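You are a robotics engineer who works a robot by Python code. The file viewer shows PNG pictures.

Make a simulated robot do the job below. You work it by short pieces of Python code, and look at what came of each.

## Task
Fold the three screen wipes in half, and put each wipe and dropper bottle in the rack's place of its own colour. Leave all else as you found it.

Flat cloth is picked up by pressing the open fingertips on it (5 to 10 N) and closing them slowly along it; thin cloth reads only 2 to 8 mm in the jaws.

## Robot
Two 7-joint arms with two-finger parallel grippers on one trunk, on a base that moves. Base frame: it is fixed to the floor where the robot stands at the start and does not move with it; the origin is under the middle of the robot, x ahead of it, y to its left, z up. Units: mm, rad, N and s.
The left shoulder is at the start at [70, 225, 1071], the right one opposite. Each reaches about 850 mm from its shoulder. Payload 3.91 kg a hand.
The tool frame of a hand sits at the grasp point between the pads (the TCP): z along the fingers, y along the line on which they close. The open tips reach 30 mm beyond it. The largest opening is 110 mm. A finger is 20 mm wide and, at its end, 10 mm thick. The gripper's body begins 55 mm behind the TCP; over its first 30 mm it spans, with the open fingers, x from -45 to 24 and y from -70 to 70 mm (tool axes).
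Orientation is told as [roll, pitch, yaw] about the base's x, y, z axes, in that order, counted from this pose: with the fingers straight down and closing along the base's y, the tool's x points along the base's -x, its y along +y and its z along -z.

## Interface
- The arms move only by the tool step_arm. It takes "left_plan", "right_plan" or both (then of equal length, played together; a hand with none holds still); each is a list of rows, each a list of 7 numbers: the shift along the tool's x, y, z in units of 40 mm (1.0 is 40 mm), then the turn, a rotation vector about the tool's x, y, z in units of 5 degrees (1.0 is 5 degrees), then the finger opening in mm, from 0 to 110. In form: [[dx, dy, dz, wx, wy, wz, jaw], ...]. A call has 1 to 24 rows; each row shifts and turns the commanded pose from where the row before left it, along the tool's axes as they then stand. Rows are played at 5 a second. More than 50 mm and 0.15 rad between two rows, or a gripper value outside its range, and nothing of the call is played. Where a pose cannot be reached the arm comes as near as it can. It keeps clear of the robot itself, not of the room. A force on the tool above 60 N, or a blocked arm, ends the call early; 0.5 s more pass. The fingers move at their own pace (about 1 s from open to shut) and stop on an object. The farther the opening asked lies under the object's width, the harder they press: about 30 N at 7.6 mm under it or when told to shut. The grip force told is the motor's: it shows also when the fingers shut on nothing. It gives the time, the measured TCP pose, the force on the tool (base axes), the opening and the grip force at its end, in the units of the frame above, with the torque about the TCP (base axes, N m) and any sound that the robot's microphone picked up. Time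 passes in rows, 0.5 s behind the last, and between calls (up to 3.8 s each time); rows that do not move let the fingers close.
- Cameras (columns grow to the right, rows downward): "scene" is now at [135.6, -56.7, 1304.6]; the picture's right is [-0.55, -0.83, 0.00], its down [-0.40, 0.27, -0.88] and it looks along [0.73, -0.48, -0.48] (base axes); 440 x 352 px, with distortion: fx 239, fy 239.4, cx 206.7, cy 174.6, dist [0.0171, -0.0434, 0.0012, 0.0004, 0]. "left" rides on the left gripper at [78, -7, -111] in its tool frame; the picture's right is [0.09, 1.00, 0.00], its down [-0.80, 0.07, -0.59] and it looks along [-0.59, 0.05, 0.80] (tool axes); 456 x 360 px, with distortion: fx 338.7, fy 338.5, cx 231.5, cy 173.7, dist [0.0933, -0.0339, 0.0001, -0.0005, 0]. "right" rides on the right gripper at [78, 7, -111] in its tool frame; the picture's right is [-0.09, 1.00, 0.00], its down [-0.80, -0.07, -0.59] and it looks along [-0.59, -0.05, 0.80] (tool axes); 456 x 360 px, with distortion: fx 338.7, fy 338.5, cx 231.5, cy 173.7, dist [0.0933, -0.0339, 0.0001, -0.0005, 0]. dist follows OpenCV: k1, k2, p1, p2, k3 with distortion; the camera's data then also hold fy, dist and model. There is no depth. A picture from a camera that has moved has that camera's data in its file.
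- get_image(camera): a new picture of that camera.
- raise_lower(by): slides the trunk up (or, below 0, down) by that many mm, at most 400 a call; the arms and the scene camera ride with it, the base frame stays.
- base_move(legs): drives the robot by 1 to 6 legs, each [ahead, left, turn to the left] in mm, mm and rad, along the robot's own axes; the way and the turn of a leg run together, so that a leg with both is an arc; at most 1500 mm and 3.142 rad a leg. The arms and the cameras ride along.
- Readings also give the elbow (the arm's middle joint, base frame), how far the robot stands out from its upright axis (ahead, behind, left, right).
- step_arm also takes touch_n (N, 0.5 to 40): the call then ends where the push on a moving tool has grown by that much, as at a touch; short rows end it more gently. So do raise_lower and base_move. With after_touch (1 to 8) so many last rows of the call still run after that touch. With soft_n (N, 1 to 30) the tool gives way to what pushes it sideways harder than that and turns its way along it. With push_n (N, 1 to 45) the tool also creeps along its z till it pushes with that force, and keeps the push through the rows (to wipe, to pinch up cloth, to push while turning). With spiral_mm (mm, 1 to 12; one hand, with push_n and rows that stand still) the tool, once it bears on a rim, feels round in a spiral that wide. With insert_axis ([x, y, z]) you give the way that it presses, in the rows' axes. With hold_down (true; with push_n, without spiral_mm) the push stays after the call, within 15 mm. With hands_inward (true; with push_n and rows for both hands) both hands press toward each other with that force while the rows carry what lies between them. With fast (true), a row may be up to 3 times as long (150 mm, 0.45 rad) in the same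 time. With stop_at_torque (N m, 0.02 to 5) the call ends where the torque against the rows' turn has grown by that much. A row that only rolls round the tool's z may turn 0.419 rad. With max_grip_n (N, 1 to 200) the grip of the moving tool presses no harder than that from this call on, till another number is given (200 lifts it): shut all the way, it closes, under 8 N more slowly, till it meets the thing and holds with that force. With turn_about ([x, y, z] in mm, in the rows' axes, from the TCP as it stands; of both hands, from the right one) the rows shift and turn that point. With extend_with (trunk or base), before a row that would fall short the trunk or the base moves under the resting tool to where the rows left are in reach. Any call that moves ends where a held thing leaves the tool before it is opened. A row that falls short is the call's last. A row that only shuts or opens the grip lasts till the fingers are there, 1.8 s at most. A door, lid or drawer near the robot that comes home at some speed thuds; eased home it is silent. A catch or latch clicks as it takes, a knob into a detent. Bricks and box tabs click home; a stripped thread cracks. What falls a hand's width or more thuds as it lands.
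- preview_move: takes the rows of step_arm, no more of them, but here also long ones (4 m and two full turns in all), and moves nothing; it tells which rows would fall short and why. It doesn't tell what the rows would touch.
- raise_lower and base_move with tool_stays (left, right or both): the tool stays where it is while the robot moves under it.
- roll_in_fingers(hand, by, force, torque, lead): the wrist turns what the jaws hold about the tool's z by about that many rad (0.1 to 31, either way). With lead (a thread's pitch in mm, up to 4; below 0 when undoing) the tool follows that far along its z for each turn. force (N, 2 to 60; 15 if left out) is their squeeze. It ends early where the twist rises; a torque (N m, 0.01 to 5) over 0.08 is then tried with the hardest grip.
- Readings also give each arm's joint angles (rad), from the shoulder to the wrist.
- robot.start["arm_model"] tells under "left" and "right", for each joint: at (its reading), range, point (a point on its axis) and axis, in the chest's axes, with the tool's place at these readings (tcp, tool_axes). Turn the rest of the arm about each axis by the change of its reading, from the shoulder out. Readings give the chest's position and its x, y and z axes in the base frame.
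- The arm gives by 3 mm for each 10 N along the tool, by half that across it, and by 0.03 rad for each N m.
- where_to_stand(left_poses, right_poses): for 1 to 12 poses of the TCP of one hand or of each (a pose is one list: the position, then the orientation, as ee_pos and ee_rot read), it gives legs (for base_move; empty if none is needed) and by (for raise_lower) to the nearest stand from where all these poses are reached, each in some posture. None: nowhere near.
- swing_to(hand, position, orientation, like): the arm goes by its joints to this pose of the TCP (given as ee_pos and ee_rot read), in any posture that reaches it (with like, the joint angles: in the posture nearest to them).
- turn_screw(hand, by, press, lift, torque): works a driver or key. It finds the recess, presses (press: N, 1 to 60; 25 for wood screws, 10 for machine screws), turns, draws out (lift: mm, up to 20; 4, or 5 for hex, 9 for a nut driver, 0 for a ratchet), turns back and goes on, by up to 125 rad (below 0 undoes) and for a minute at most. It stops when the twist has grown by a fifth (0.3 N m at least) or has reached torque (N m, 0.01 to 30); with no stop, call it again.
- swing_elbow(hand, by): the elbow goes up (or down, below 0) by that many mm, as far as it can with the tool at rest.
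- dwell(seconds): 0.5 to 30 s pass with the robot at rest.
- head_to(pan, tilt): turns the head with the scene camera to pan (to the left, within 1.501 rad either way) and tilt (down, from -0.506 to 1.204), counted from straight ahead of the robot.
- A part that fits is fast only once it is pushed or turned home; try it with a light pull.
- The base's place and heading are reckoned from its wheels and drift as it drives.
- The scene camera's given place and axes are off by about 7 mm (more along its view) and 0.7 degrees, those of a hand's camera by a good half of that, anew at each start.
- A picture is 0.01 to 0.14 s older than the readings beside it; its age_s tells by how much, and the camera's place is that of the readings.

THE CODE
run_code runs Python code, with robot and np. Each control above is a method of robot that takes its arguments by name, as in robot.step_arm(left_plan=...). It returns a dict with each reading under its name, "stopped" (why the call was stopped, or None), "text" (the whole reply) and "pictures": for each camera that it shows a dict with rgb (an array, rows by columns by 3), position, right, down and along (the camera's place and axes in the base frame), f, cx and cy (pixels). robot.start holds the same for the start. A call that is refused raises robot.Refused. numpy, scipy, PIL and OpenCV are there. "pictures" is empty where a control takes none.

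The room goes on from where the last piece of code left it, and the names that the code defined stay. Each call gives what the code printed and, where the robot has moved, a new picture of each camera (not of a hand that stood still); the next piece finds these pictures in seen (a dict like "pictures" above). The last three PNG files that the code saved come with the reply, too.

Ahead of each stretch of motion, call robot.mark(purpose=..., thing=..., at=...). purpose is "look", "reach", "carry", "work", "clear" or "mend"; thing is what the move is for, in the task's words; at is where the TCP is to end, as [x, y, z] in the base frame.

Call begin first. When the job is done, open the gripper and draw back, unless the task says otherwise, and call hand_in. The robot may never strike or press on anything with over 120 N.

Request:
begin()

```text
The code runs in /workdir/runs/start0.
clock: 0.0
left_ee_pos: [517.5, -6.7, 1074.5]
left_ee_rot: [0.001, 0.001, -0.001]
left_contact_force: [1.4, -0.5, 0.0]
left_ft_torque: [0.01, 0.0, 0.02]
left_opening: 110.0
left_grasp_force: 0.1
left_joint angles: [2.464, -0.15, -2.241, 1.061, -1.463, 1.136, 2.517]
left_elbow: [263.9, 164.8, 1291.7]
right_ee_pos: [286.9, -423.6, 1073.5]
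right_ee_rot: [0.004, -0.002, -0.001]
right_contact_force: [-0.7, 0.3, -1.2]
right_ft_torque: [-0.01, -0.02, 0.03]
right_opening: 109.9
right_grasp_force: 0.0
right_joint angles: [0.428, 2.562, -0.148, 2.054, -1.463, 0.979, 1.806]
right_elbow: [-15.9, -389.2, 1306.7]
trunk travel left (down, up): [-566.0, 374.0]
robot x, y, heading: [0.2, -1.8, -0.001]
stands out: [570.0, 265.0, 286.0, 494.0]
chest position: [3.8, -2.8, 1070.6]
chest axes: [[1.0, 0.0, -0.0029], [0.0, 1.0, 0.0019], [0.0029, -0.0019, 1.0]]
head pan, tilt: [-0.586, 0.501]
at 0 s; pictures: scene, right, left
```

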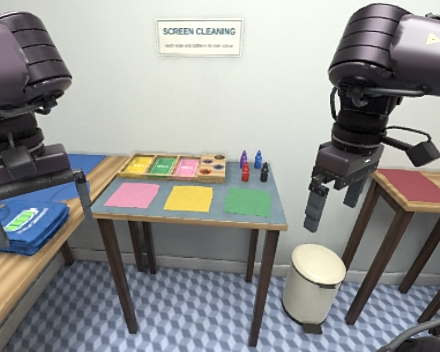

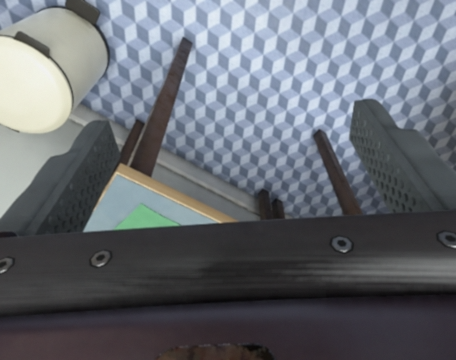

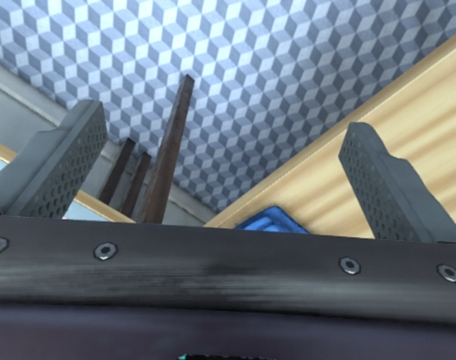

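```python
from PIL import Image
import cv2
s=robot.start
print(s.keys())
print(s['text'] if 'text' in s else '')
for k,v in s['pictures'].items():
    print(k,{a:b for a,b in v.items() if a!='rgb'})
print(s['arm_model'])
def big(rgb,name,box=None,k=3):
    im=Image.fromarray(rgb)
    if box: im=im.crop(box)
    im=im.resize((im.width*k,im.height*k),Image.BICUBIC); im.save(name)
big(s['pictures']['scene']['rgb'],'a.png',(80,130,310,250),5)
big(s['pictures']['scene']['rgb'],'b.png',(140,10,260,70),8)
big(s['pictures']['scene']['rgb'],'c.png',None,3)
print([m for m in dir(robot) if not m.startswith('_')])
```

```text
dict_keys(['stopped', 'text', 'clock', 'left_ee_pos', 'left_ee_rot', 'left_contact_force', 'left_ft_torque', 'left_opening', 'left_grasp_force', 'left_joint angles', 'left_elbow', 'right_ee_pos', 'right_ee_rot', 'right_contact_force', 'right_ft_torque', 'right_opening', 'right_grasp_force', 'right_joint angles', 'right_elbow', 'trunk travel left (down, up)', 'robot x, y, heading', 'stands out', 'chest position', 'chest axes', 'head pan, tilt', 'pictures', 'arm_model'])
clock: 0.0
left_ee_pos: [517.5, -6.7, 1074.5]
left_ee_rot: [0.001, 0.001, -0.001]
left_contact_force: [1.4, -0.5, 0.0]
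left_ft_torque: [0.01, 0.0, 0.02]
left_opening: 110.0
left_grasp_force: 0.1
left_joint angles: [2.464, -0.15, -2.241, 1.061, -1.463, 1.136, 2.517]
left_elbow: [263.9, 164.8, 1291.7]
right_ee_pos: [286.9, -423.6, 1073.5]
right_ee_rot: [0.004, -0.002, -0.001]
right_contact_force: [-0.7, 0.3, -1.2]
right_ft_torque: [-0.01, -0.02, 0.03]
right_opening: 109.9
right_grasp_force: 0.0
right_joint angles: [0.428, 2.562, -0.148, 2.054, -1.463, 0.979, 1.806]
right_elbow: [-15.9, -389.2, 1306.7]
trunk travel left (down, up): [-566.0, 374.0]
robot x, y, heading: [0.2, -1.8, -0.001]
stands out: [570.0, 265.0, 286.0, 494.0]
chest position: [3.8, -2.8, 1070.6]
chest axes: [[1.0, 0.0, -0.0029], [0.0, 1.0, 0.0019], [0.0029, -0.0019, 1.0]]
head pan, tilt: [-0.586, 0.501]
scene {'position': array([ 135.6,  -56.7, 1304.6]), 'right': array([-5.536e-01, -8.328e-01,  1.000e-04]), 'down': array([-0.4029,  0.2678, -0.8752]), 'along': array([ 0.7288, -0.4846, -0.4838]), 'f': 239.0, 'cx': 206.7, 'cy': 174.6, 'fy': 239.4, 'dist': array([ 0.0171, -0.0434,  0.0012,  0.0004,  0.    ]), 'model': 'radial', 'age_s': 0.036}
right {'position': array([ 208.5, -417.3, 1183.2]), 'right': array([0.0874, 0.9961, 0.0018]), 'down': array([ 0.8007, -0.0714,  0.5947]), 'along': array([ 0.5926, -0.0505, -0.804 ]), 'f': 338.7, 'cx': 231.5, 'cy': 173.7, 'fy': 338.5, 'dist': array([ 0.0933, -0.0339,  0.0001, -0.0005,  0.    ]), 'model': 'radial', 'age_s': 0.026}
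left {'position': array([ 441.2,  -11.6, 1186.2]), 'right': array([-8.710e-02,  9.962e-01, -3.000e-04]), 'down': array([0.8003, 0.0701, 0.5954]), 'along': array([ 0.5932,  0.0516, -0.8034]), 'f': 338.7, 'cx': 231.5, 'cy': 173.7, 'fy': 338.5, 'dist': array([ 0.0933, -0.0339,  0.0001, -0.0005,  0.    ]), 'model': 'radial', 'age_s': 0.05}
{'left': {'at': [2.46475, -0.15045, -2.24153, 1.06064, -1.46206, 1.13569, 2.51711], 'range': [[-1.15192, 2.96706], [-0.40143, 2.56563], [-2.56563, 2.56563], [0.03491, 2.51327], [-1.46608, 1.46608], [-2.00713, 2.00713], [-3.00197, 3.00197]], 'point': [[66.8, 157.0, 0.1], [66.8, 227.0, 0.0], [122.4, 213.7, 69.5], [260.2, 167.0, 222.2], [455.4, -41.5, 229.0], [510.7, -1.9, 197.6], [511.0, -2.1, 142.6]], 'axis': [[0.0, -1.0, 0.0019], [-0.7814, 0.0012, 0.6241], [-0.617, 0.1484, -0.7728], [0.6702, 0.6137, -0.4173], [-0.3371, -0.2492, -0.9079], [-0.5845, 0.8114, -0.0057], [-0.0055, 0.003, 1.0]], 'slides': [False, False, False, False, False, False, False], 'tcp': [511.8, -2.5, 7.6], 'tool_axes': [[-1.0, 0.0001, -0.0055], [0.0001, 1.0, -0.003], [0.0055, -0.003, -1.0]]}, 'right': {'at': [0.4283, 2.56249, -0.14835, 2.05425, -1.46311, 0.97948, 1.80589], 'range': [[-1.15192, 2.96706], [-0.40143, 2.56563], [-2.56563, 2.56563], [0.03491, 2.51327], [-1.46608, 1.46608], [-2.00713, 2.00713], [-3.00197, 3.00197]], 'point': [[66.8, -153.0, 0.7], [66.8, -223.0, 0.8], [35.4, -272.1, 69.3], [-19.5, -389.2, 236.0], [264.6, -358.8, 237.6], [279.4, -419.4, 196.0], [279.8, -419.5, 141.0]], 'axis': [[0.0, -1.0, 0.0019], [-0.9084, -0.0008, -0.418], [-0.3498, -0.5459, 0.7613], [-0.0919, 0.8288, 0.552], [0.1237, -0.5405, 0.8322], [0.9725, 0.233, 0.0068], [0.0075, -0.002, -1.0]], 'slides': [False, False, False, False, False, False, False], 'tcp': [280.8, -419.8, 6.0], 'tool_axes':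 [[-1.0, -0.0001, -0.0075], [-0.0001, 1.0, -0.002], [0.0075, -0.002, -1.0]]}}
['Refused', 'start']
at 0 s; pictures: a.png, b.png, c.png
```

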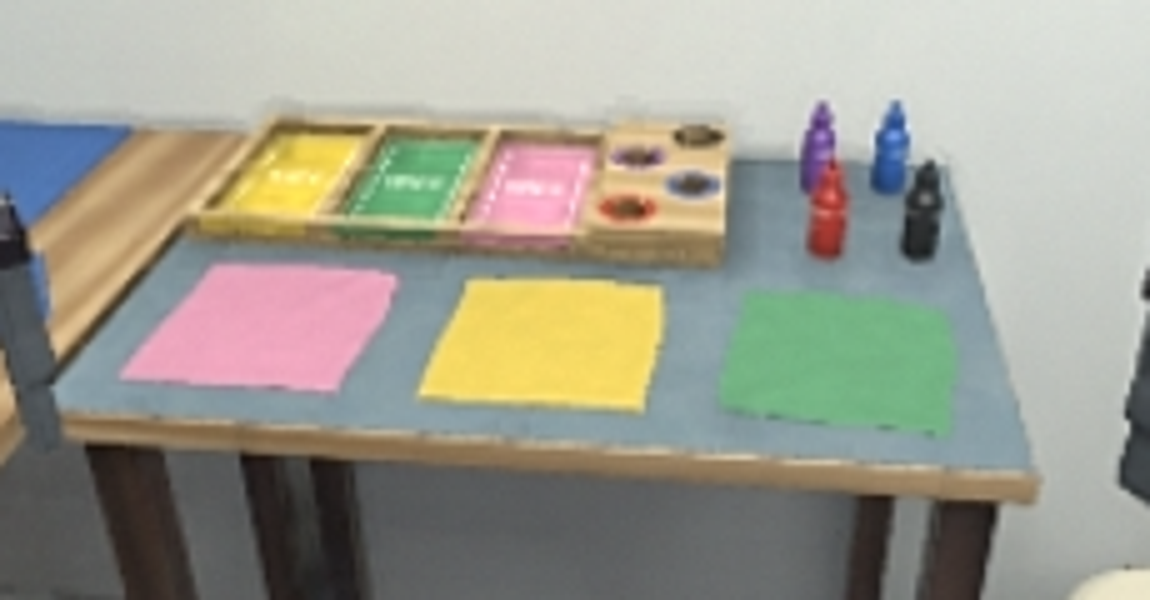

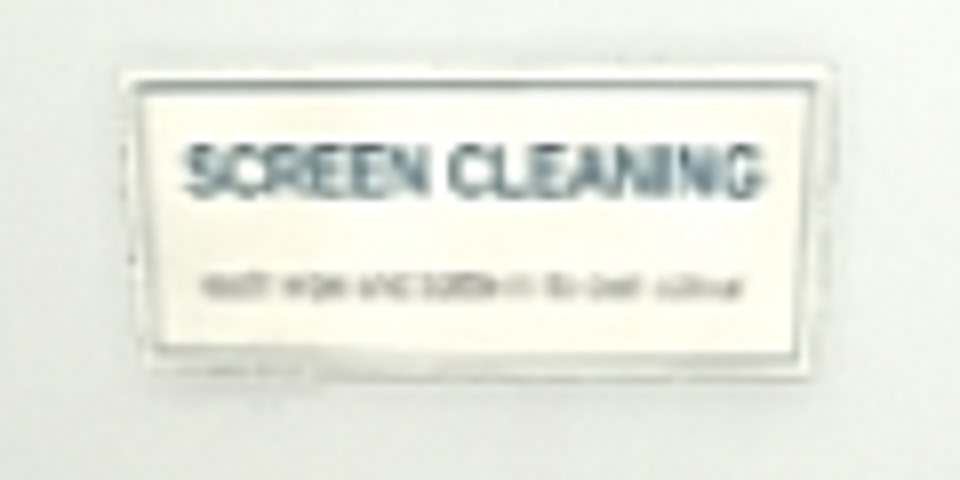

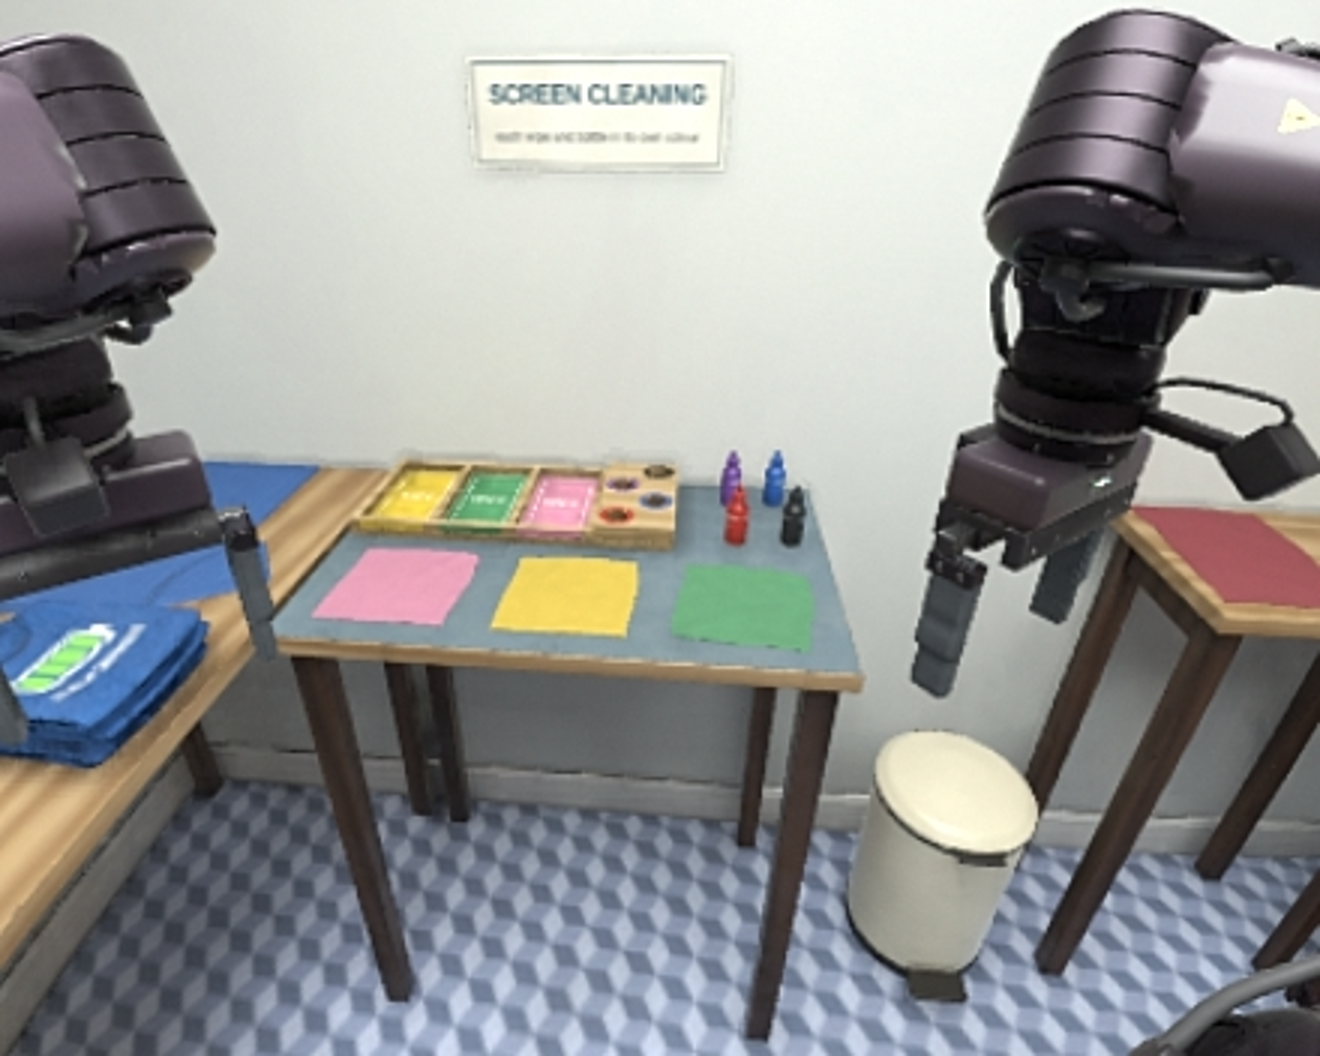

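```python
def ray(p,u,v):
    K=np.array([[p['f'],0,p['cx']],[0,p.get('fy',p['f']),p['cy']],[0,0,1.]])
    x=cv2.undistortPointsIter(np.array([[[u,v]]],float),K,np.array(p['dist'],float),None,None,(3,50,1e-9))[0,0]
    d=np.array(p['right'])*x[0]+np.array(p['down'])*x[1]+np.array(p['along'])
    return np.array(p['position'],float),d/np.linalg.norm(d)
def onz(p,u,v,z):
    o,d=ray(p,u,v); return o+d*(z-o[2])/d[2]
def proj(p,P):
    P=np.atleast_2d(np.array(P,float))-p['position']
    Q=np.stack([P@p['right'],P@p['down'],P@p['along']],1)
    K=np.array([[p['f'],0,p['cx']],[0,p.get('fy',p['f']),p['cy']],[0,0,1.]])
    return cv2.projectPoints(Q,np.zeros(3),np.zeros(3),K,np.array(p['dist'],float))[0][:,0]
def tri(obs):
    A=np.zeros((3,3));b=np.zeros(3);R=[]
    for p,u,v in obs:
        o,d=ray(p,u,v);M=np.eye(3)-np.outer(d,d);A+=M;b+=M@o;R.append((o,M))
    X=np.linalg.solve(A,b)
    return X,[round(float(np.linalg.norm(M@(X-o))),1) for o,M in R]
np.set_printoptions(precision=1,suppress=True)
p0=s['pictures']['scene']
def c3(u,v): return (u+.5)/3-.5,(v+.5)/3-.5
for n,uv in dict(fl=(400,1000),fr=(760,1037),br=(747,845),bl=(460,820),bl2=(420,812),bench=(208,795),bin=(937,998),t2=(1050,972)).items():
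    print(n,onz(p0,*c3(*uv),0))
for z in (700,750,800,850,900):
    print(z,[onz(p0,*c3(*uv),z)[:2] for uv in [(277,640),(862,675),(808,487),(815,690),(313,657)]])
pr=s['pictures']['right']
print(tri([(p0,*c3(862,675)),(pr,120,165)]))
print(onz(pr,186,40,0),onz(pr,319,133,0))
pl=s['pictures']['left']
print(onz(pl,188,77,0))
```

```text
fl [ 912.3 -117.7    0. ]
fr [ 528.6 -592.1    0. ]
br [ 812.7 -821.2    0. ]
bl [1200.8 -348.     0. ]
bl2 [1268.5 -283.4    0. ]
bench [1574.5   98.4    0. ]
bin [ 402.7 -886.7    0. ]
t2 [  314.1 -1091.1     0. ]
700 [array([1036.8,  -98. ]), array([ 552.4, -699.1]), array([  972.5, -1045.1]), array([ 565.8, -628.9]), array([ 972.8, -130. ])]
750 [array([962.3, -94.6]), array([ 517.9, -646. ]), array([ 903.3, -963.4]), array([ 530.2, -581.6]), array([ 903.6, -124. ])]
800 [array([887.7, -91.2]), array([ 483.5, -592.9]), array([ 834.1, -881.6]), array([ 494.6, -534.3]), array([ 834.4, -117.9])]
850 [array([813.2, -87.8]), array([ 449. , -539.7]), array([ 764.9, -799.9]), array([ 459.1, -487. ]), array([ 765.1, -111.8])]
900 [array([738.7, -84.4]), array([ 414.5, -486.6]), array([ 695.7, -718.1]), array([ 423.5, -439.6]), array([ 695.9, -105.8])]
(array([ 479.1, -597.8,  791. ]), [8.7, 8.7])
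[ 516.3 -593.8    0. ] [ 911.2 -128.3    0. ]
[ 902.1 -127.6   -0. ]
at 0 s; pictures: none, as the robot has not moved
```

```python
th=-0.683
def T(P,th=th): 
    P=np.array(P,float); return np.array([P[0]*np.cos(th)+P[1]*np.sin(th),-P[0]*np.sin(th)+P[1]*np.cos(th),P[2]])
def c5(u,v): return 80+(u+.5)/5-.5,130+(v+.5)/5-.5
for z in (770,790):
  print(z)
  for n,uv in dict(tfl=(45,405),tfr=(1040,475),tbr=(945,162),p1=(122,377),p2=(337,392),p3=(398,272),p4=(212,264),y1=(418,398),y2=(643,410),y3=(663,286),y4=(467,280),g1=(718,410),g2=(950,434),g3=(952,302),g4=(745,290),rackfl=(190,237),rackfr=(720,267),red=(826,252),blk=(918,254),blu=(886,188)).items():
    print(n,T(onz(p0,*c5(*uv),z)))
for z in (700,750,800):
    print('bench',z,[T(onz(p0,*c3(*uv),z)) for uv in [(0,940),(150,770),(270,630),(390,470)]],[T(onz(pl,*uv,z)) for uv in [(205,227),(330,130),(450,32)]])
for n,uv in dict(fl=(400,1000),fr=(760,1037),br=(747,845),bl=(460,820),bl2=(420,812),bench=(208,795),bin=(937,998),t2=(1050,972),benchbase=(20,1050),benchbase2=(190,800)).items():
    print(n,T(onz(p0,*c3(*uv),0)))
print(tri([(p0,*c3(205,622)),(pl,275,207)]))
big(pl['rgb'],'a.png',None,2)
```

```text
770
tfl [794.3 535.7 770. ]
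tfr [ 785.9 -168.5  770. ]
tbr [1266.4 -167.2  770. ]
p1 [832.3 495.9 770. ]
p2 [829.5 329.3 770. ]
p3 [1000.6  330.5  770. ]
p4 [998.4 495.6 770. ]
y1 [828.1 268.  770. ]
y2 [829.7 102.6 770. ]
y3 [999.8 101.1 770. ]
y4 [993.4 268.3 770. ]
g1 [835.   48.7 770. ]
g2 [ 823.8 -114.3  770. ]
g3 [ 998.1 -138.8  770. ]
g4 [1000.1   31.9  770. ]
rackfl [1042.7  534.8  770. ]
rackfr [1035.7   54.1  770. ]
red [1070.7  -38.6  770. ]
blk [1075.1 -119.4  770. ]
blu [1201.7 -102.3  770. ]
790
tfl [769.8 517.2 790. ]
tfr [ 761.8 -160.6  790. ]
tbr [1224.3 -159.4  790. ]
p1 [806.5 478.9 790. ]
p2 [803.8 318.5 790. ]
p3 [968.5 319.7 790. ]
p4 [966.4 478.6 790. ]
y1 [802.4 259.5 790. ]
y2 [804.  100.3 790. ]
y3 [967.7  98.9 790. ]
y4 [961.5 259.9 790. ]
g1 [809.   48.4 790. ]
g2 [ 798.2 -108.4  790. ]
g3 [ 966.1 -132.   790. ]
g4 [968.   32.3 790. ]
rackfl [1008.9  516.3  790. ]
rackfr [1002.2   53.7  790. ]
red [1035.9  -35.6  790. ]
blk [1040.2 -113.4  790. ]
blu [1162.1  -97.   790. ]
bench 700 [array([437.8, 613.1, 700. ]), array([637.4, 601.1, 700. ]), array([886.2, 599.2, 700. ]), array([1412.5,  633.4,  700. ])] [array([741.6, 575.1, 700. ]), array([434.1, 573.3, 700. ]), array([239.3, 565.2, 700. ])]
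bench 750 [array([413.3, 565.8, 750. ]), array([596.4, 554.8, 750. ]), array([824.6, 553.1, 750. ]), array([1307.3,  584.5,  750. ])] [array([701.3, 543.7, 750. ]), array([425.4, 542.1, 750. ]), array([250.7, 534.8, 750. ])]
bench 800 [array([388.7, 518.6, 800. ]), array([555.3, 508.5, 800. ]), array([762.9, 507. , 800. ]), array([1202.1,  535.5,  800. ])] [array([660.9, 512.2, 800. ]), array([416.7, 510.8, 800. ]), array([262. , 504.4, 800. ])]
fl [782.  484.4   0. ]
fr [ 783.7 -125.7    0. ]
br [1148.7 -124.1    0. ]
bl [1151.1  487.9    0. ]
bl2 [1162.8  580.7    0. ]
bench [1159.2 1070.1    0. ]
bin [ 872.  -433.7    0. ]
t2 [ 932.3 -648.1    0. ]
benchbase [ 602.7 1091.6    0. ]
benchbase2 [1141.7 1102.3    0. ]
(array([ 500.6,  -18.6, 1099.9]), [29.0, 29.0])
at 0 s; pictures: a.png
```

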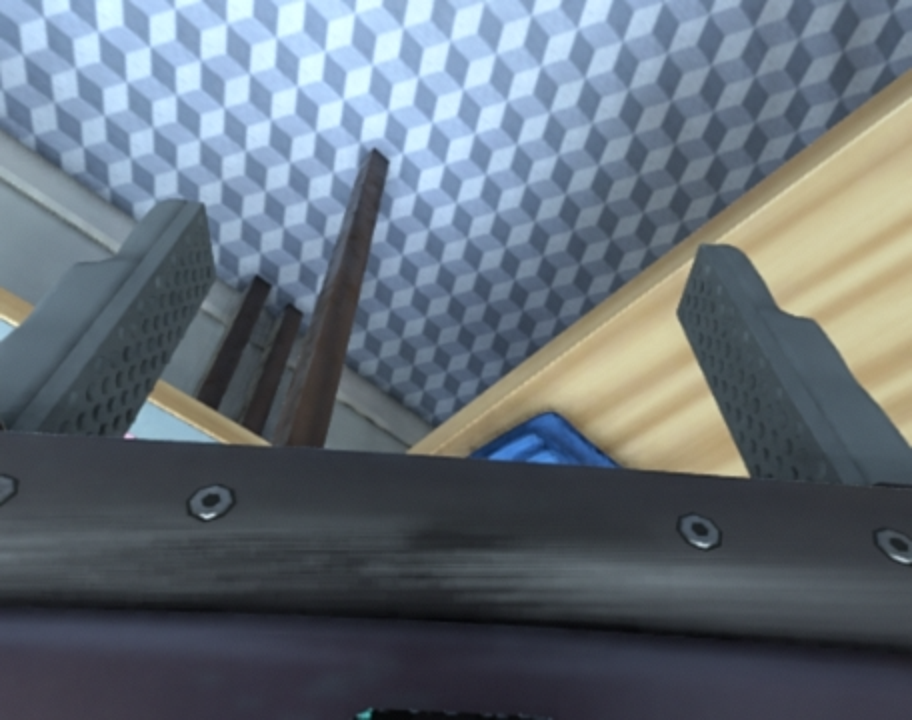

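```python
from scipy.spatial.transform import Rotation as Rot
from scipy.optimize import least_squares
AM=s['arm_model']
def fk(h,q,full=False):
    m=AM[h];R=np.eye(3);t=np.zeros(3);pts=[]
    for i in range(7):
        a=np.array(m['axis'][i]);a=a/np.linalg.norm(a);p=np.array(m['point'][i])
        pts.append(R@p+t)
        Ri=Rot.from_rotvec(a*(q[i]-m['at'][i])).as_matrix()
        t=R@(p-Ri@p)+t;R=R@Ri
    P=R@np.array(m['tcp'])+t;Rt=R@np.array(m['tool_axes']).T
    return (P,Rt,pts) if full else (P,Rt)
for h in ('left','right'):
    P,Rt,pts=fk(h,[0]*7,True);print(h,P,np.round(Rt,2),np.array(pts))
R0=np.diag([-1.,1,-1])
def Rof(rpy): return Rot.from_euler('xyz',rpy).as_matrix()@R0
def rpyof(R): return Rot.from_matrix(R@R0.T).as_euler('xyz')
def B(P,th=th):
    return T(P,-th)
def pose(X,Y,Z,yaw=0,pitch=0): return [float(v) for v in B([X,Y,Z])]+[0,pitch,th+yaw]
L=[pose(885,480,810),pose(885,320,810),pose(885,100,810),pose(1110,450,820),pose(1110,330,820),pose(1110,220,820)]
Rr=[pose(885,-120,810),pose(885,100,810),pose(1110,330,820),pose(1170,80,850),pose(1170,-100,850)]
r=robot.where_to_stand(left_poses=L,right_poses=Rr);print(r['text'] if isinstance(r,dict) else r)
```

```text
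left [  69.2  225.5 -849.9] [[-1. -0.  0.]
 [-0.  1. -0.]
 [-0. -0. -1.]] [[  66.8  157.     0.1]
 [  66.8  227.    -0.1]
 [  67.   226.9  -90.1]
 [  87.6  226.5 -300. ]
 [  68.4  225.9 -585. ]
 [  68.6  225.8 -659.9]
 [  68.8  225.7 -714.9]]
right [  69.3 -224.6 -849.2] [[-1. -0.  0.]
 [-0.  1. -0.]
 [-0. -0. -1.]] [[  66.8 -153.     0.7]
 [  66.8 -223.     0.8]
 [  67.1 -223.2  -89.1]
 [  87.7 -223.6 -299.1]
 [  68.5 -224.1 -584.2]
 [  68.8 -224.2 -659.2]
 [  68.9 -224.3 -714.2]]
legs: [[600.0, -300.0, 0.0], [0.0, 0.0, -0.524]]
by: 200.0
at 0 s; pictures: scene
```

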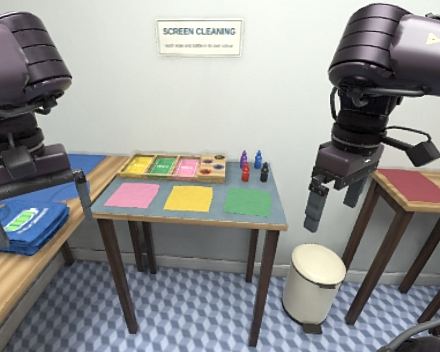

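```python
def ik(h,P,R,q0=None,tries=8,seed=0):
    m=AM[h];lo=np.array(m['range'])[:,0]+.02;hi=np.array(m['range'])[:,1]-.02
    rng=np.random.default_rng(seed);best=None
    for k in range(tries):
        q=np.clip(np.array(q0 if q0 is not None else m['at']),lo+1e-3,hi-1e-3) if k==0 else rng.uniform(lo,hi)
        def f(q):
            p,r=fk(h,q);return np.r_[p-P,200*Rot.from_matrix(r@R.T).as_rotvec()]
        r=least_squares(f,q,bounds=(lo,hi),max_nfev=60)
        e=np.linalg.norm(r.fun)
        if best is None or e<best[0]: best=(e,r.x)
        if e<.3:break
    return best
for X0 in (480,520):
  print('X0',X0)
  for h,n,X,Y,Z,yaw,pit in [('left','pinkL',885,480,810,0,0),('left','pinkR',885,320,810,0,0),('left','yelR',885,100,810,0,0),('left','near',815,180,810,0,0),('left','trayY',1190,450,820,0,0),('left','trayP',1190,220,820,0,0),('left','trayG',1110,330,820,0,0),
     ('right','grnR',885,-120,810,0,0),('right','trayG',1110,330,820,0,0),('right','trayG',1040,330,820,0,0),('right','hole',1170,80,870,0,0),('right','hole',1170,80,870,0,-.4),('right','blue',1170,-100,850,0,0),('right','blue',1170,-100,850,0,-.4)]:
    e,q=ik(h,np.array([X-X0,Y-180,Z-1071.]),Rof([0,pit,yaw]),tries=3)
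    print(h,n,round(e,1),np.round(q,2).tolist())
```

```text
X0 480
left pinkL 0.0 [2.0, 1.14, -2.07, 2.05, -1.4, 0.11, 2.44]
left pinkR 0.0 [1.88, 0.68, -1.92, 2.04, -1.33, 0.14, 2.91]
left yelR 19.8 [1.68, -0.02, -1.7, 1.46, -1.45, 0.17, 2.98]
left near 48.2 [1.6, 0.35, -1.62, 1.93, -1.45, 0.11, 2.98]
left trayY 21.9 [1.68, 0.08, -2.55, 0.35, -1.13, 0.91, 2.05]
left trayP 35.3 [1.69, -0.26, -2.55, 0.37, -0.99, 0.92, 2.5]
left trayG 0.0 [1.88, 0.13, -2.34, 0.94, -1.14, 0.67, 2.41]
right grnR 0.0 [-0.54, 2.53, 0.14, 2.12, -0.65, 0.38, 2.66]
right trayG 51.4 [1.3, -0.38, -0.35, 0.32, -1.17, -1.24, 1.66]
right trayG 24.6 [1.8, -0.38, -2.1, 0.75, -1.17, 0.58, 2.8]
right hole 17.3 [1.8, -0.16, -2.55, 0.44, -1.17, 0.99, 2.31]
right hole 0.0 [2.09, 0.05, -2.55, 1.15, -0.67, 0.46, 2.84]
right blue 12.5 [1.74, 0.11, -2.55, 0.39, -1.24, 0.93, 1.96]
right blue 0.0 [2.04, 0.48, -2.47, 1.2, -0.75, 0.34, 2.41]
X0 520
left pinkL 0.5 [2.38, 1.14, -2.5, 2.22, -1.26, 0.15, 2.52]
left pinkR 2.4 [1.74, 0.75, -1.75, 2.18, -1.44, 0.07, 2.98]
left yelR 39.3 [1.65, 0.01, -1.67, 1.56, -1.45, 0.18, 2.98]
left near 65.9 [1.52, 0.41, -1.57, 2.04, -1.45, 0.08, 2.98]
left trayY 0.0 [1.69, 0.08, -2.52, 0.36, -1.28, 0.91, 1.93]
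left trayP 12.8 [1.71, -0.27, -2.55, 0.42, -1.1, 0.95, 2.46]
left trayG 0.0 [1.76, 0.34, -1.89, 1.12, -1.42, 0.27, 2.34]
right grnR 0.0 [-0.56, 2.16, 0.35, 2.23, -1.05, 0.22, 2.56]
right trayG 35.8 [1.84, -0.38, -2.26, 0.76, -0.97, 0.71, 2.9]
right trayG 10.2 [1.71, -0.38, -1.84, 0.73, -1.41, 0.33, 2.69]
right hole 0.0 [1.77, -0.18, -2.38, 0.38, -1.44, 0.86, 2.09]
right hole 0.0 [1.69, 0.36, -1.62, 1.2, -1.33, -0.19, 2.4]
right blue 0.0 [1.88, 0.26, -2.44, 0.75, -1.23, 0.77, 2.06]
right blue 0.0 [-1.03, 2.55, 0.7, 1.41, -0.8, 0.23, 2.43]
at 0 s; pictures: none, as the robot has not moved
```

```python
d=B([495,180,0])[:2]
V=np.array([[np.sin(th)/th,-(1-np.cos(th))/th],[(1-np.cos(th))/th,np.sin(th)/th]])
al=np.linalg.solve(V,d);print(d,al)
robot.mark(purpose="reach",thing="screen wipes",at=[float(v) for v in B([495+517,173,1074])])
r=robot.base_move(legs=[[float(al[0]),float(al[1]),th]]);print(r['text'])
r=robot.head_to(pan=0.0,tilt=0.9);print(r['text'])
```

```text
[ 497.6 -172.8] [537.1   3.9]
clock: 3.8
left_ee_pos: [901.6, -505.4, 1076.1]
left_ee_rot: [0.002, -0.003, -0.686]
left_contact_force: [-0.2, 0.6, 0.5]
left_ft_torque: [0.01, 0.01, 0.0]
left_opening: 110.0
left_grasp_force: 0.0
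left_joint angles: [2.466, -0.152, -2.243, 1.061, -1.464, 1.138, 2.515]
left_elbow: [814.8, -213.1, 1291.9]
right_ee_pos: [460.4, -681.3, 1074.0]
right_ee_rot: [0.003, -0.001, -0.686]
right_contact_force: [-0.3, 0.7, 0.3]
right_ft_torque: [-0.01, 0.0, 0.04]
right_opening: 109.9
right_grasp_force: 0.0
right_joint angles: [0.429, 2.564, -0.148, 2.054, -1.464, 0.981, 1.805]
right_elbow: [247.5, -464.6, 1303.3]
trunk travel left (down, up): [-566.0, 374.0]
robot x, y, heading: [506.7, -174.2, -0.689]
stands out: [568.0, 265.0, 286.0, 494.0]
chest position: [506.4, -175.9, 1070.5]
chest axes: [[0.774, -0.6332, -0.0022], [0.6332, 0.774, 0.0018], [0.0006, -0.0028, 1.0]]
head pan, tilt: [-0.586, 0.501]
clock: 5.2
left_ee_pos: [902.1, -506.2, 1073.4]
left_ee_rot: [0.002, -0.001, -0.686]
left_contact_force: [0.3, 0.3, 0.5]
left_ft_torque: [-0.02, 0.01, 0.0]
left_opening: 110.0
left_grasp_force: 0.1
left_joint angles: [2.464, -0.154, -2.244, 1.059, -1.463, 1.14, 2.515]
left_elbow: [813.1, -213.1, 1293.0]
right_ee_pos: [460.8, -681.9, 1072.3]
right_ee_rot: [0.004, 0.001, -0.686]
right_contact_force: [0.2, -0.2, -0.8]
right_ft_torque: [0.01, 0.01, 0.0]
right_opening: 109.9
right_grasp_force: 0.0
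right_joint angles: [0.428, 2.562, -0.148, 2.053, -1.464, 0.981, 1.805]
right_elbow: [247.5, -464.6, 1303.3]
trunk travel left (down, up): [-566.0, 374.0]
robot x, y, heading: [506.8, -174.2, -0.689]
stands out: [570.0, 265.0, 286.0, 494.0]
chest position: [506.9, -176.4, 1070.5]
chest axes: [[0.774, -0.6332, -0.003], [0.6332, 0.774, 0.0019], [0.0011, -0.0033, 1.0]]
head pan, tilt: [0.0, 0.901]
at 5 s; pictures: scene, right, left
```

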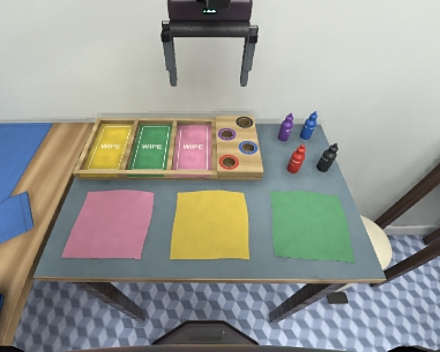

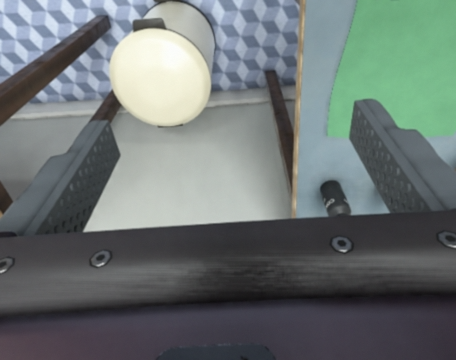

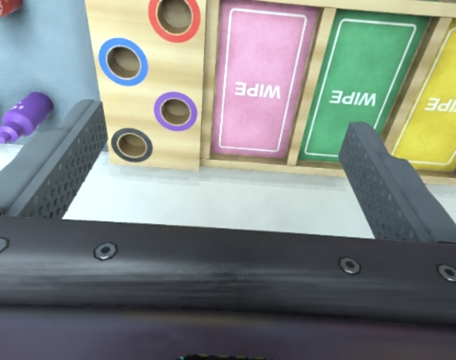

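```python
def shot(cam,n=6):
    ps=[robot.get_image(camera=cam)['pictures'][cam] for _ in range(n)]
    p=dict(ps[-1]);p['rgb']=np.mean([q['rgb'].astype(float) for q in ps],0).round().astype(np.uint8);return p
r=robot.get_image(camera='scene');print(r.keys(),r['text'])
S1=shot('scene');L1=shot('left');R1=shot('right')
from PIL import ImageDraw
def grid(p,name,box=None,k=4,step=20,pts=None):
    rgb=p['rgb'] if isinstance(p,dict) else p
    if box is None: box=(0,0,rgb.shape[1],rgb.shape[0])
    im=Image.fromarray(rgb).crop(box);im=im.resize((im.width*k,im.height*k),Image.BICUBIC);d=ImageDraw.Draw(im)
    if step:
      for u in range((box[0]//step+1)*step,box[2],step):
        x=(u-box[0]+.5)*k;d.line([x,0,x,8],fill='red');d.text((x+2,8),str(u),fill='red')
      for v in range((box[1]//step+1)*step,box[3],step):
        y=(v-box[1]+.5)*k;d.line([0,y,8,y],fill='red');d.text((10,y-5),str(v),fill='red')
    if pts is not None:
        for u,v in pts:
            x=(u-box[0]+.5)*k;y=(v-box[1]+.5)*k;d.line([x-4,y,x+4,y],fill='red');d.line([x,y-4,x,y+4],fill='red')
    im.save(name)
grid(S1,'a.png',(20,100,400,300),4)
grid(L1,'b.png',(0,0,456,220),3)
grid(R1,'c.png',(228,0,456,240),4)
```

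```text
dict_keys(['stopped', 'text', 'taken', 'pictures']) taken
at 5 s; pictures: a.png, b.png, c.png
```

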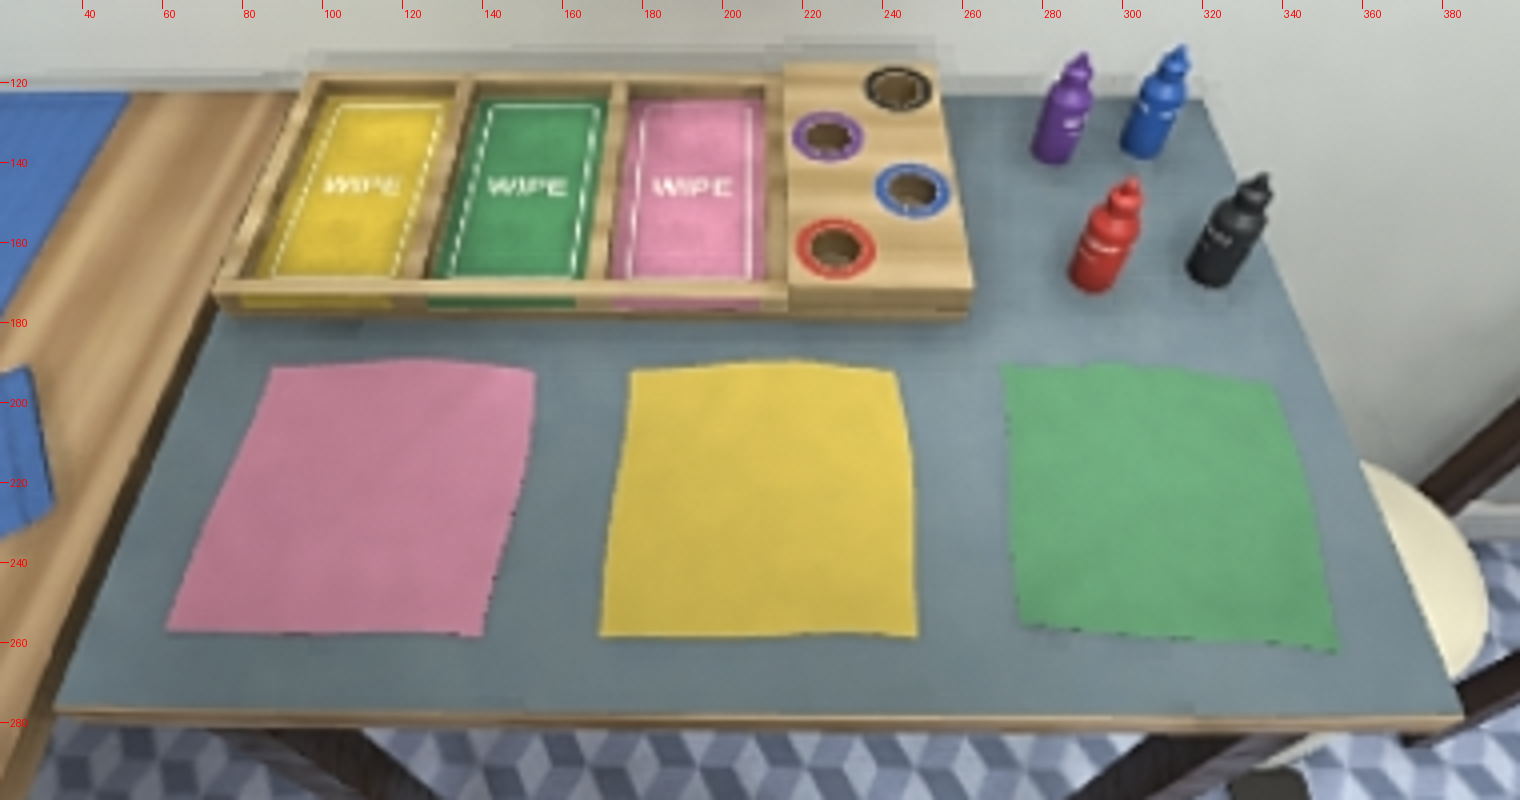

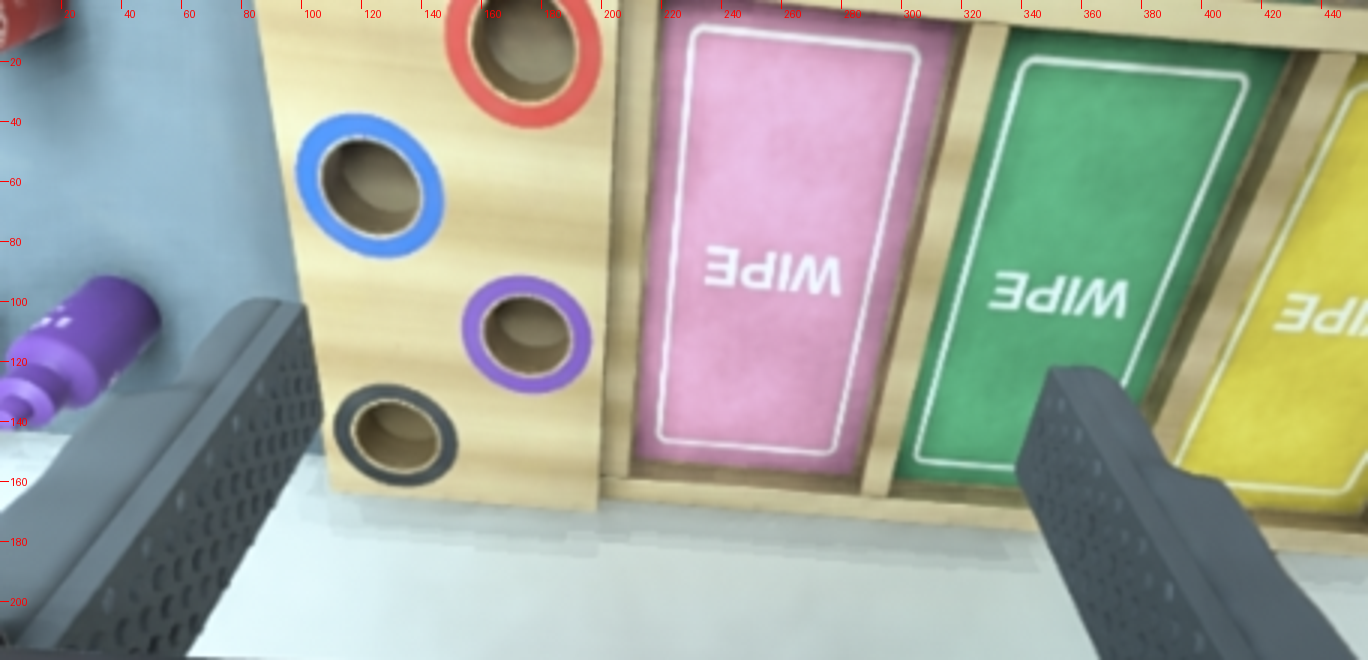

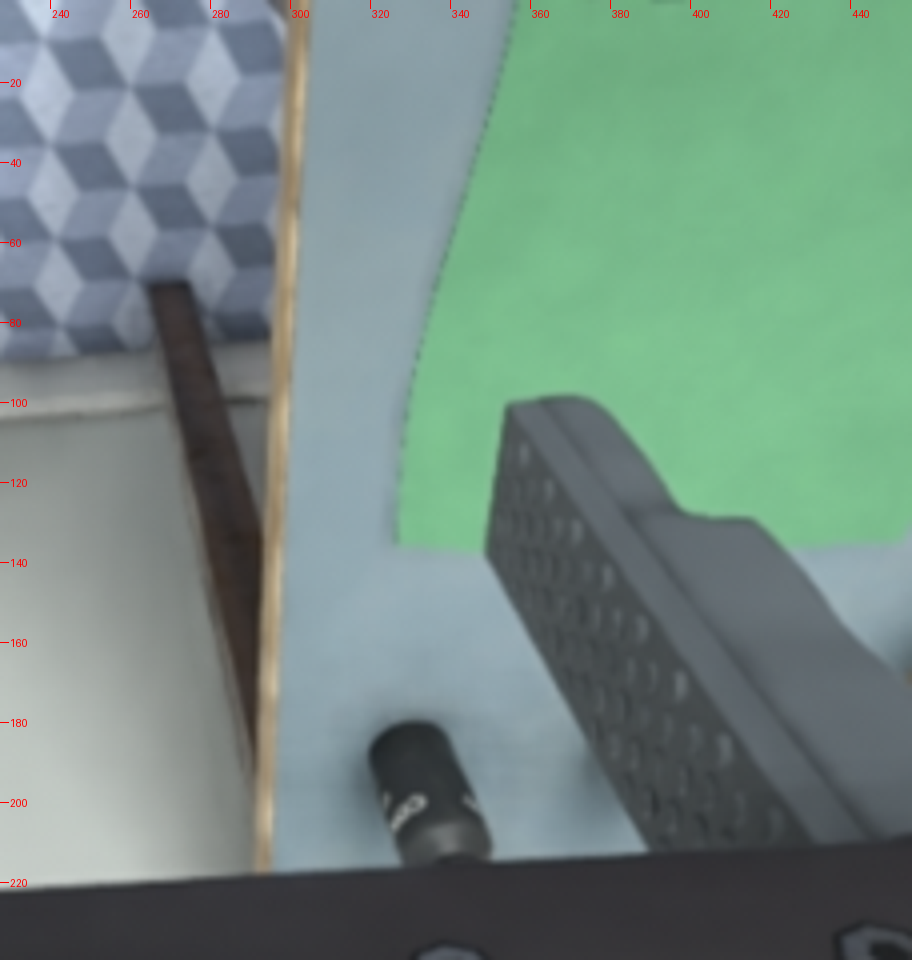

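```python
def g(box,k): return lambda x,y:(box[0]+x/k-.5,box[1]+y/k-.5)
a=g((20,100),4);b=g((0,0),3);c=g((228,0),4)
def TT(o):
    X,e=tri(o);return T(X),e
print('red',TT([(S1,*a(836,248)),(L1,*b(523,45))]))
print('blue',TT([(S1,*a(912,190)),(L1,*b(370,186))]))
print('purple',TT([(S1,*a(828,136)),(L1,*b(527,334))]))
print('black',TT([(S1,*a(898,88)),(L1,*b(396,435))]))
print('blockcorner',TT([(S1,*a(935,63)),(L1,*b(329,490))]),TT([(S1,*a(784,63)),(L1,*b(598,511))]))
print('pink text',TT([(S1,*a(692,187)),(L1,*b(773,271))]))
print('green text',TT([(S1,*a(527,187)),(L1,*b(1058,295))]))
print('pink line',TT([(S1,*a(644,104)),(L1,*b(836,455))]),TT([(S1,*a(749,104)),(L1,*b(658,441))]))
print('green corner',TT([(S1,*a(1270,384)),(R1,*c(397,545))]))
print('green corner',TT([(S1,*a(1270,384)),(p0,*c5(952,302))]))
for n,u,v in [('p1',(166,630),(122,377)),('p2',(482,636),(337,392)),('p3',(536,373),(398,272)),('y1',(599,635),(418,398)),('y2',(918,637),(643,410)),('y3',(896,372),(663,286)),('g2',(1339,652),(950,434))]:
    print(n,TT([(S1,*a(*u)),(p0,*c5(*v))]))
for z in (770,780,790):
  print(z)
  for n,u in dict(tfl=(54,708),tfr=(1462,716),tbr=(1203,98),p1=(166,630),p2=(482,636),p3=(536,373),p4=(272,367),y1=(599,635),y2=(918,637),y3=(896,372),y4=(630,371),g1=(1019,624),g2=(1339,652),g3=(1270,384),g4=(1001,365),rfl=(220,316),rfr=(967,320)).items():
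    print(n,T(onz(S1,*a(*u),z)),end='; ')
  print()
```

```text
red (array([1018. ,  126.3,  834.5]), [3.7, 3.7])
blue (array([1065.4,   75.1,  836.9]), [4.4, 4.4])
purple (array([1116.4,  125.7,  835.5]), [3.9, 3.9])
black (array([1162.4,   74.7,  839. ]), [4.4, 4.4])
blockcorner (array([1191.5,   45.3,  838.1]), [4.6, 4.6]) (array([1201.8,  153.3,  828.4]), [3.3, 3.3])
pink text (array([1096.6,  217.6,  806.7]), [3.5, 3.5])
green text (array([1100. ,  331.5,  802.9]), [2.6, 2.6])
pink line (array([1177.1,  255.4,  810.3]), [3.2, 3.2]) (array([1173.1,  178.1,  814.3]), [4.2, 4.2])
green corner (array([ 948.2, -126.6,  790.2]), [0.2, 0.2])
green corner (array([ 944.4, -124.7,  800.4]), [4.0, 4.0])
p1 (array([802.5, 475.5, 792.8]), [0.8, 0.8])
p2 (array([799.3, 316. , 793.5]), [0.6, 0.6])
p3 (array([948.5, 310.1, 802.7]), [2.7, 2.7])
y1 (array([800.1, 258.2, 791.8]), [0.5, 0.5])
y2 (array([797.9,  99.8, 794.7]), [0.0, 0.0])
y3 (array([949.5,  97.1, 801.6]), [0.5, 0.5])
g2 (array([ 789.5, -105.7,  796.1]), [1.0, 1.0])
770
tfl [770.4 532.1 770. ]; tfr [ 764.6 -171.7  770. ]; tbr [1231.3 -178.1  770. ]; p1 [810.6 488.5 770. ]; p2 [807.5 321.9 770. ]; p3 [971.1 316.1 770. ]; p4 [976.4 482.9 770. ]; y1 [807.8 261.2 770. ]; y2 [806.3  95.5 770. ]; y3 [971.   90.8 770. ]; y4 [972.3 257.4 770. ]; g1 [813.  42. 770.]; g2 [ 797.5 -120.5  770. ]; g3 [ 961.6 -139.8  770. ]; g4 [976.2  24.3 770. ]; rfl [1016.9  529.6  770. ]; rfr [1011.6   40.5  770. ]; 
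780
tfl [767.7 525.1 780. ]; tfr [ 762.  -164.6  780. ]; tbr [1219.4 -170.9  780. ]; p1 [807.1 482.4 780. ]; p2 [804.  319.1 780. ]; p3 [964.4 313.5 780. ]; p4 [969.6 476.9 780. ]; y1 [804.3 259.6 780. ]; y2 [802.9  97.3 780. ]; y3 [964.3  92.6 780. ]; y4 [965.6 255.9 780. ]; g1 [809.4  44.8 780. ]; g2 [ 794.3 -114.5  780. ]; g3 [ 955.1 -133.3  780. ]; g4 [969.3  27.5 780. ]; rfl [1009.2  522.6  780. ]; rfr [1004.    43.4  780. ]; 
790
tfl [765.  518.1 790. ]; tfr [ 759.4 -157.5  790. ]; tbr [1207.4 -163.7  790. ]; p1 [803.6 476.3 790. ]; p2 [800.6 316.3 790. ]; p3 [957.7 310.8 790. ]; p4 [962.8 470.9 790. ]; y1 [800.9 258.  790. ]; y2 [799.5  99.  790. ]; y3 [957.6  94.4 790. ]; y4 [958.9 254.4 790. ]; g1 [805.9  47.7 790. ]; g2 [ 791.1 -108.4  790. ]; g3 [ 948.5 -126.8  790. ]; g4 [962.5  30.6 790. ]; rfl [1001.6  515.7  790. ]; rfr [996.5  46.2 790. ];
at 5 s; pictures: none, as the robot has not moved
```

```python
def rv(a,t):
    K=np.array([[0,-a[2],a[1]],[a[2],0,-a[0]],[-a[1],a[0],0]]);return np.eye(3)+np.sin(t)*K+(1-np.cos(t))*K@K
MM={h:dict(ax=np.array(AM[h]['axis'])/np.linalg.norm(AM[h]['axis'],axis=1)[:,None],pt=np.array(AM[h]['point']),at=np.array(AM[h]['at']),lo=np.array(AM[h]['range'])[:,0],hi=np.array(AM[h]['range'])[:,1],tcp=np.array(AM[h]['tcp']),Rt=np.array(AM[h]['tool_axes']).T) for h in AM}
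def fkj(h,q):
    m=MM[h];R=np.eye(3);t=np.zeros(3);P=np.zeros((7,3));A=np.zeros((7,3))
    for i in range(7):
        P[i]=R@m['pt'][i]+t;A[i]=R@m['ax'][i];Ri=rv(m['ax'][i],q[i]-m['at'][i]);t=R@(m['pt'][i]-Ri@m['pt'][i])+t;R=R@Ri
    p=R@m['tcp']+t
    return p,R@m['Rt'],np.vstack([np.cross(A,p-P).T,200*A.T]),P
def ik2(h,P,R,q,it=60,mg=.03):
    m=MM[h];lo=m['lo']+mg;hi=m['hi']-mg;q=np.clip(np.array(q,float),lo,hi)
    for k in range(it):
        p,r,J,_=fkj(h,q);e=np.r_[P-p,200*Rot.from_matrix(R@r.T).as_rotvec()]
        n=np.linalg.norm(e)
        if n<.2:break
        if n>80:e*=80/n
        w=np.ones(7)
        for _ in range(3):
            Jw=J*w;dq=w*(Jw.T@np.linalg.solve(Jw@Jw.T+100*np.eye(6),e))
            bad=((q<=lo+1e-9)&(dq<0))|((q>=hi-1e-9)&(dq>0))
            if not bad.any():break
            w[bad]=0
        q=np.clip(q+dq,lo,hi)
    return n,q
st=r0=robot.dwell if False else None
CH=T([506.9,-176.4,1070.5]);print(CH)
qn=np.array([0.3,0.5,-0.5,1.5,0.3,-1.2,0.3])
for sg in (1,-1):
  print(sg,fkj('left',np.array([.3,0,0,1.2,0,sg*1.2,0]))[:2])
for uv in [(300,762),(600,790),(740,812),(1100,838),(1250,850)]:print(T(onz(p0,*c3(*uv),0)))
```

```text
[ 504.5  183.1 1070.5]
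1 (array([ 613.7,  226.8, -152.8]), array([[ 0.9,  0. ,  0.4],
       [-0. ,  1. ,  0. ],
       [-0.4, -0. ,  0.9]]))
-1 (array([ 589.8,  226.1, -506.1]), array([[-1. , -0. ,  0.3],
       [-0. ,  1. , -0. ],
       [-0.3, -0. , -1. ]]))
[1272.2  909.9    0. ]
[1259.4  197.3    0. ]
[1230.2 -113.6    0. ]
[1232.2 -868.2    0. ]
[ 1218.  -1181.1     0. ]
at 5 s; pictures: none, as the robot has not moved
```

```python
seeds={'down':np.array([0.3,0.5,-0.3,1.4,0.3,-1.5,0.3]),'down2':np.array([0.8,0.3,-0.9,1.4,0.8,-1.3,0.5]),'up':np.array([2.0,0.6,-2.0,1.5,-1.3,0.3,2.5]),'out':np.array([1.2,0.6,-1.3,1.5,1.3,-1.4,0.0])}
for dz in (0,100,200):
  print('dz',dz)
  for X in (1170,1100,1030,950,880,810):
    row=''
    for Y in (480,400,320,240,160,80,0,-80):
        sname=''
        for n,q in seeds.items():
            e,qq=ik2('left',np.array([X,Y,825-dz])-CH,R0,q,it=40)
            if e<1: sname+= 'U' if abs(qq[6])>1.9 else 'n'
            else: sname+='.'
        row+=' '+sname
    print(X,row)
```

```text
dz 0
1170  nnnn nnUn nnUn nn.n nn.n .... .... ....
1100  ..U. ..U. ..U. ..U. nnUn .... .... ....
1030  ..U. ..U. ..U. ..U. ..U. ..U. .... ....
950  ..U. ..U. ..U. ..U. .... .... .... ....
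880  ..U. ..U. .... .... .... .... .... ....
810  ..U. ..U. .... .... .... .... .... ....
dz 100
1170  nnUn nnUn nn.n nn.n .... .... .... ....
1100  nnUn nnUn nnUn nnUn nnUn .... .... ....
1030  nnUn nnUn nnUn nnUn nnUn ..U. .... ....
950  ..U. ..U. ..U. ..U. nnUn nnUn .... ....
880  ..U. ..U. ..U. .... .... nn.n nn.n ....
810  ..U. ..U. .... .... .... .... nn.n ....
dz 200
1170  nn.n nn.n nn.n .... .... .... .... ....
1100  nnUn nnUn nnUn nnUn nn.n .... .... ....
1030  nnUn nnUn nnUn nnUn nnUn nnnn .... ....
950  nnUn nnUn nnUn nnUn nnUn nnUn .... ....
880  nnUn nnUn nnUn nnUn nnUn nnUn nn.n ....
810  nnUn nnUn nnUn nnUn nn.n nn.n nnUn ....
at 5 s; pictures: none, as the robot has not moved
```

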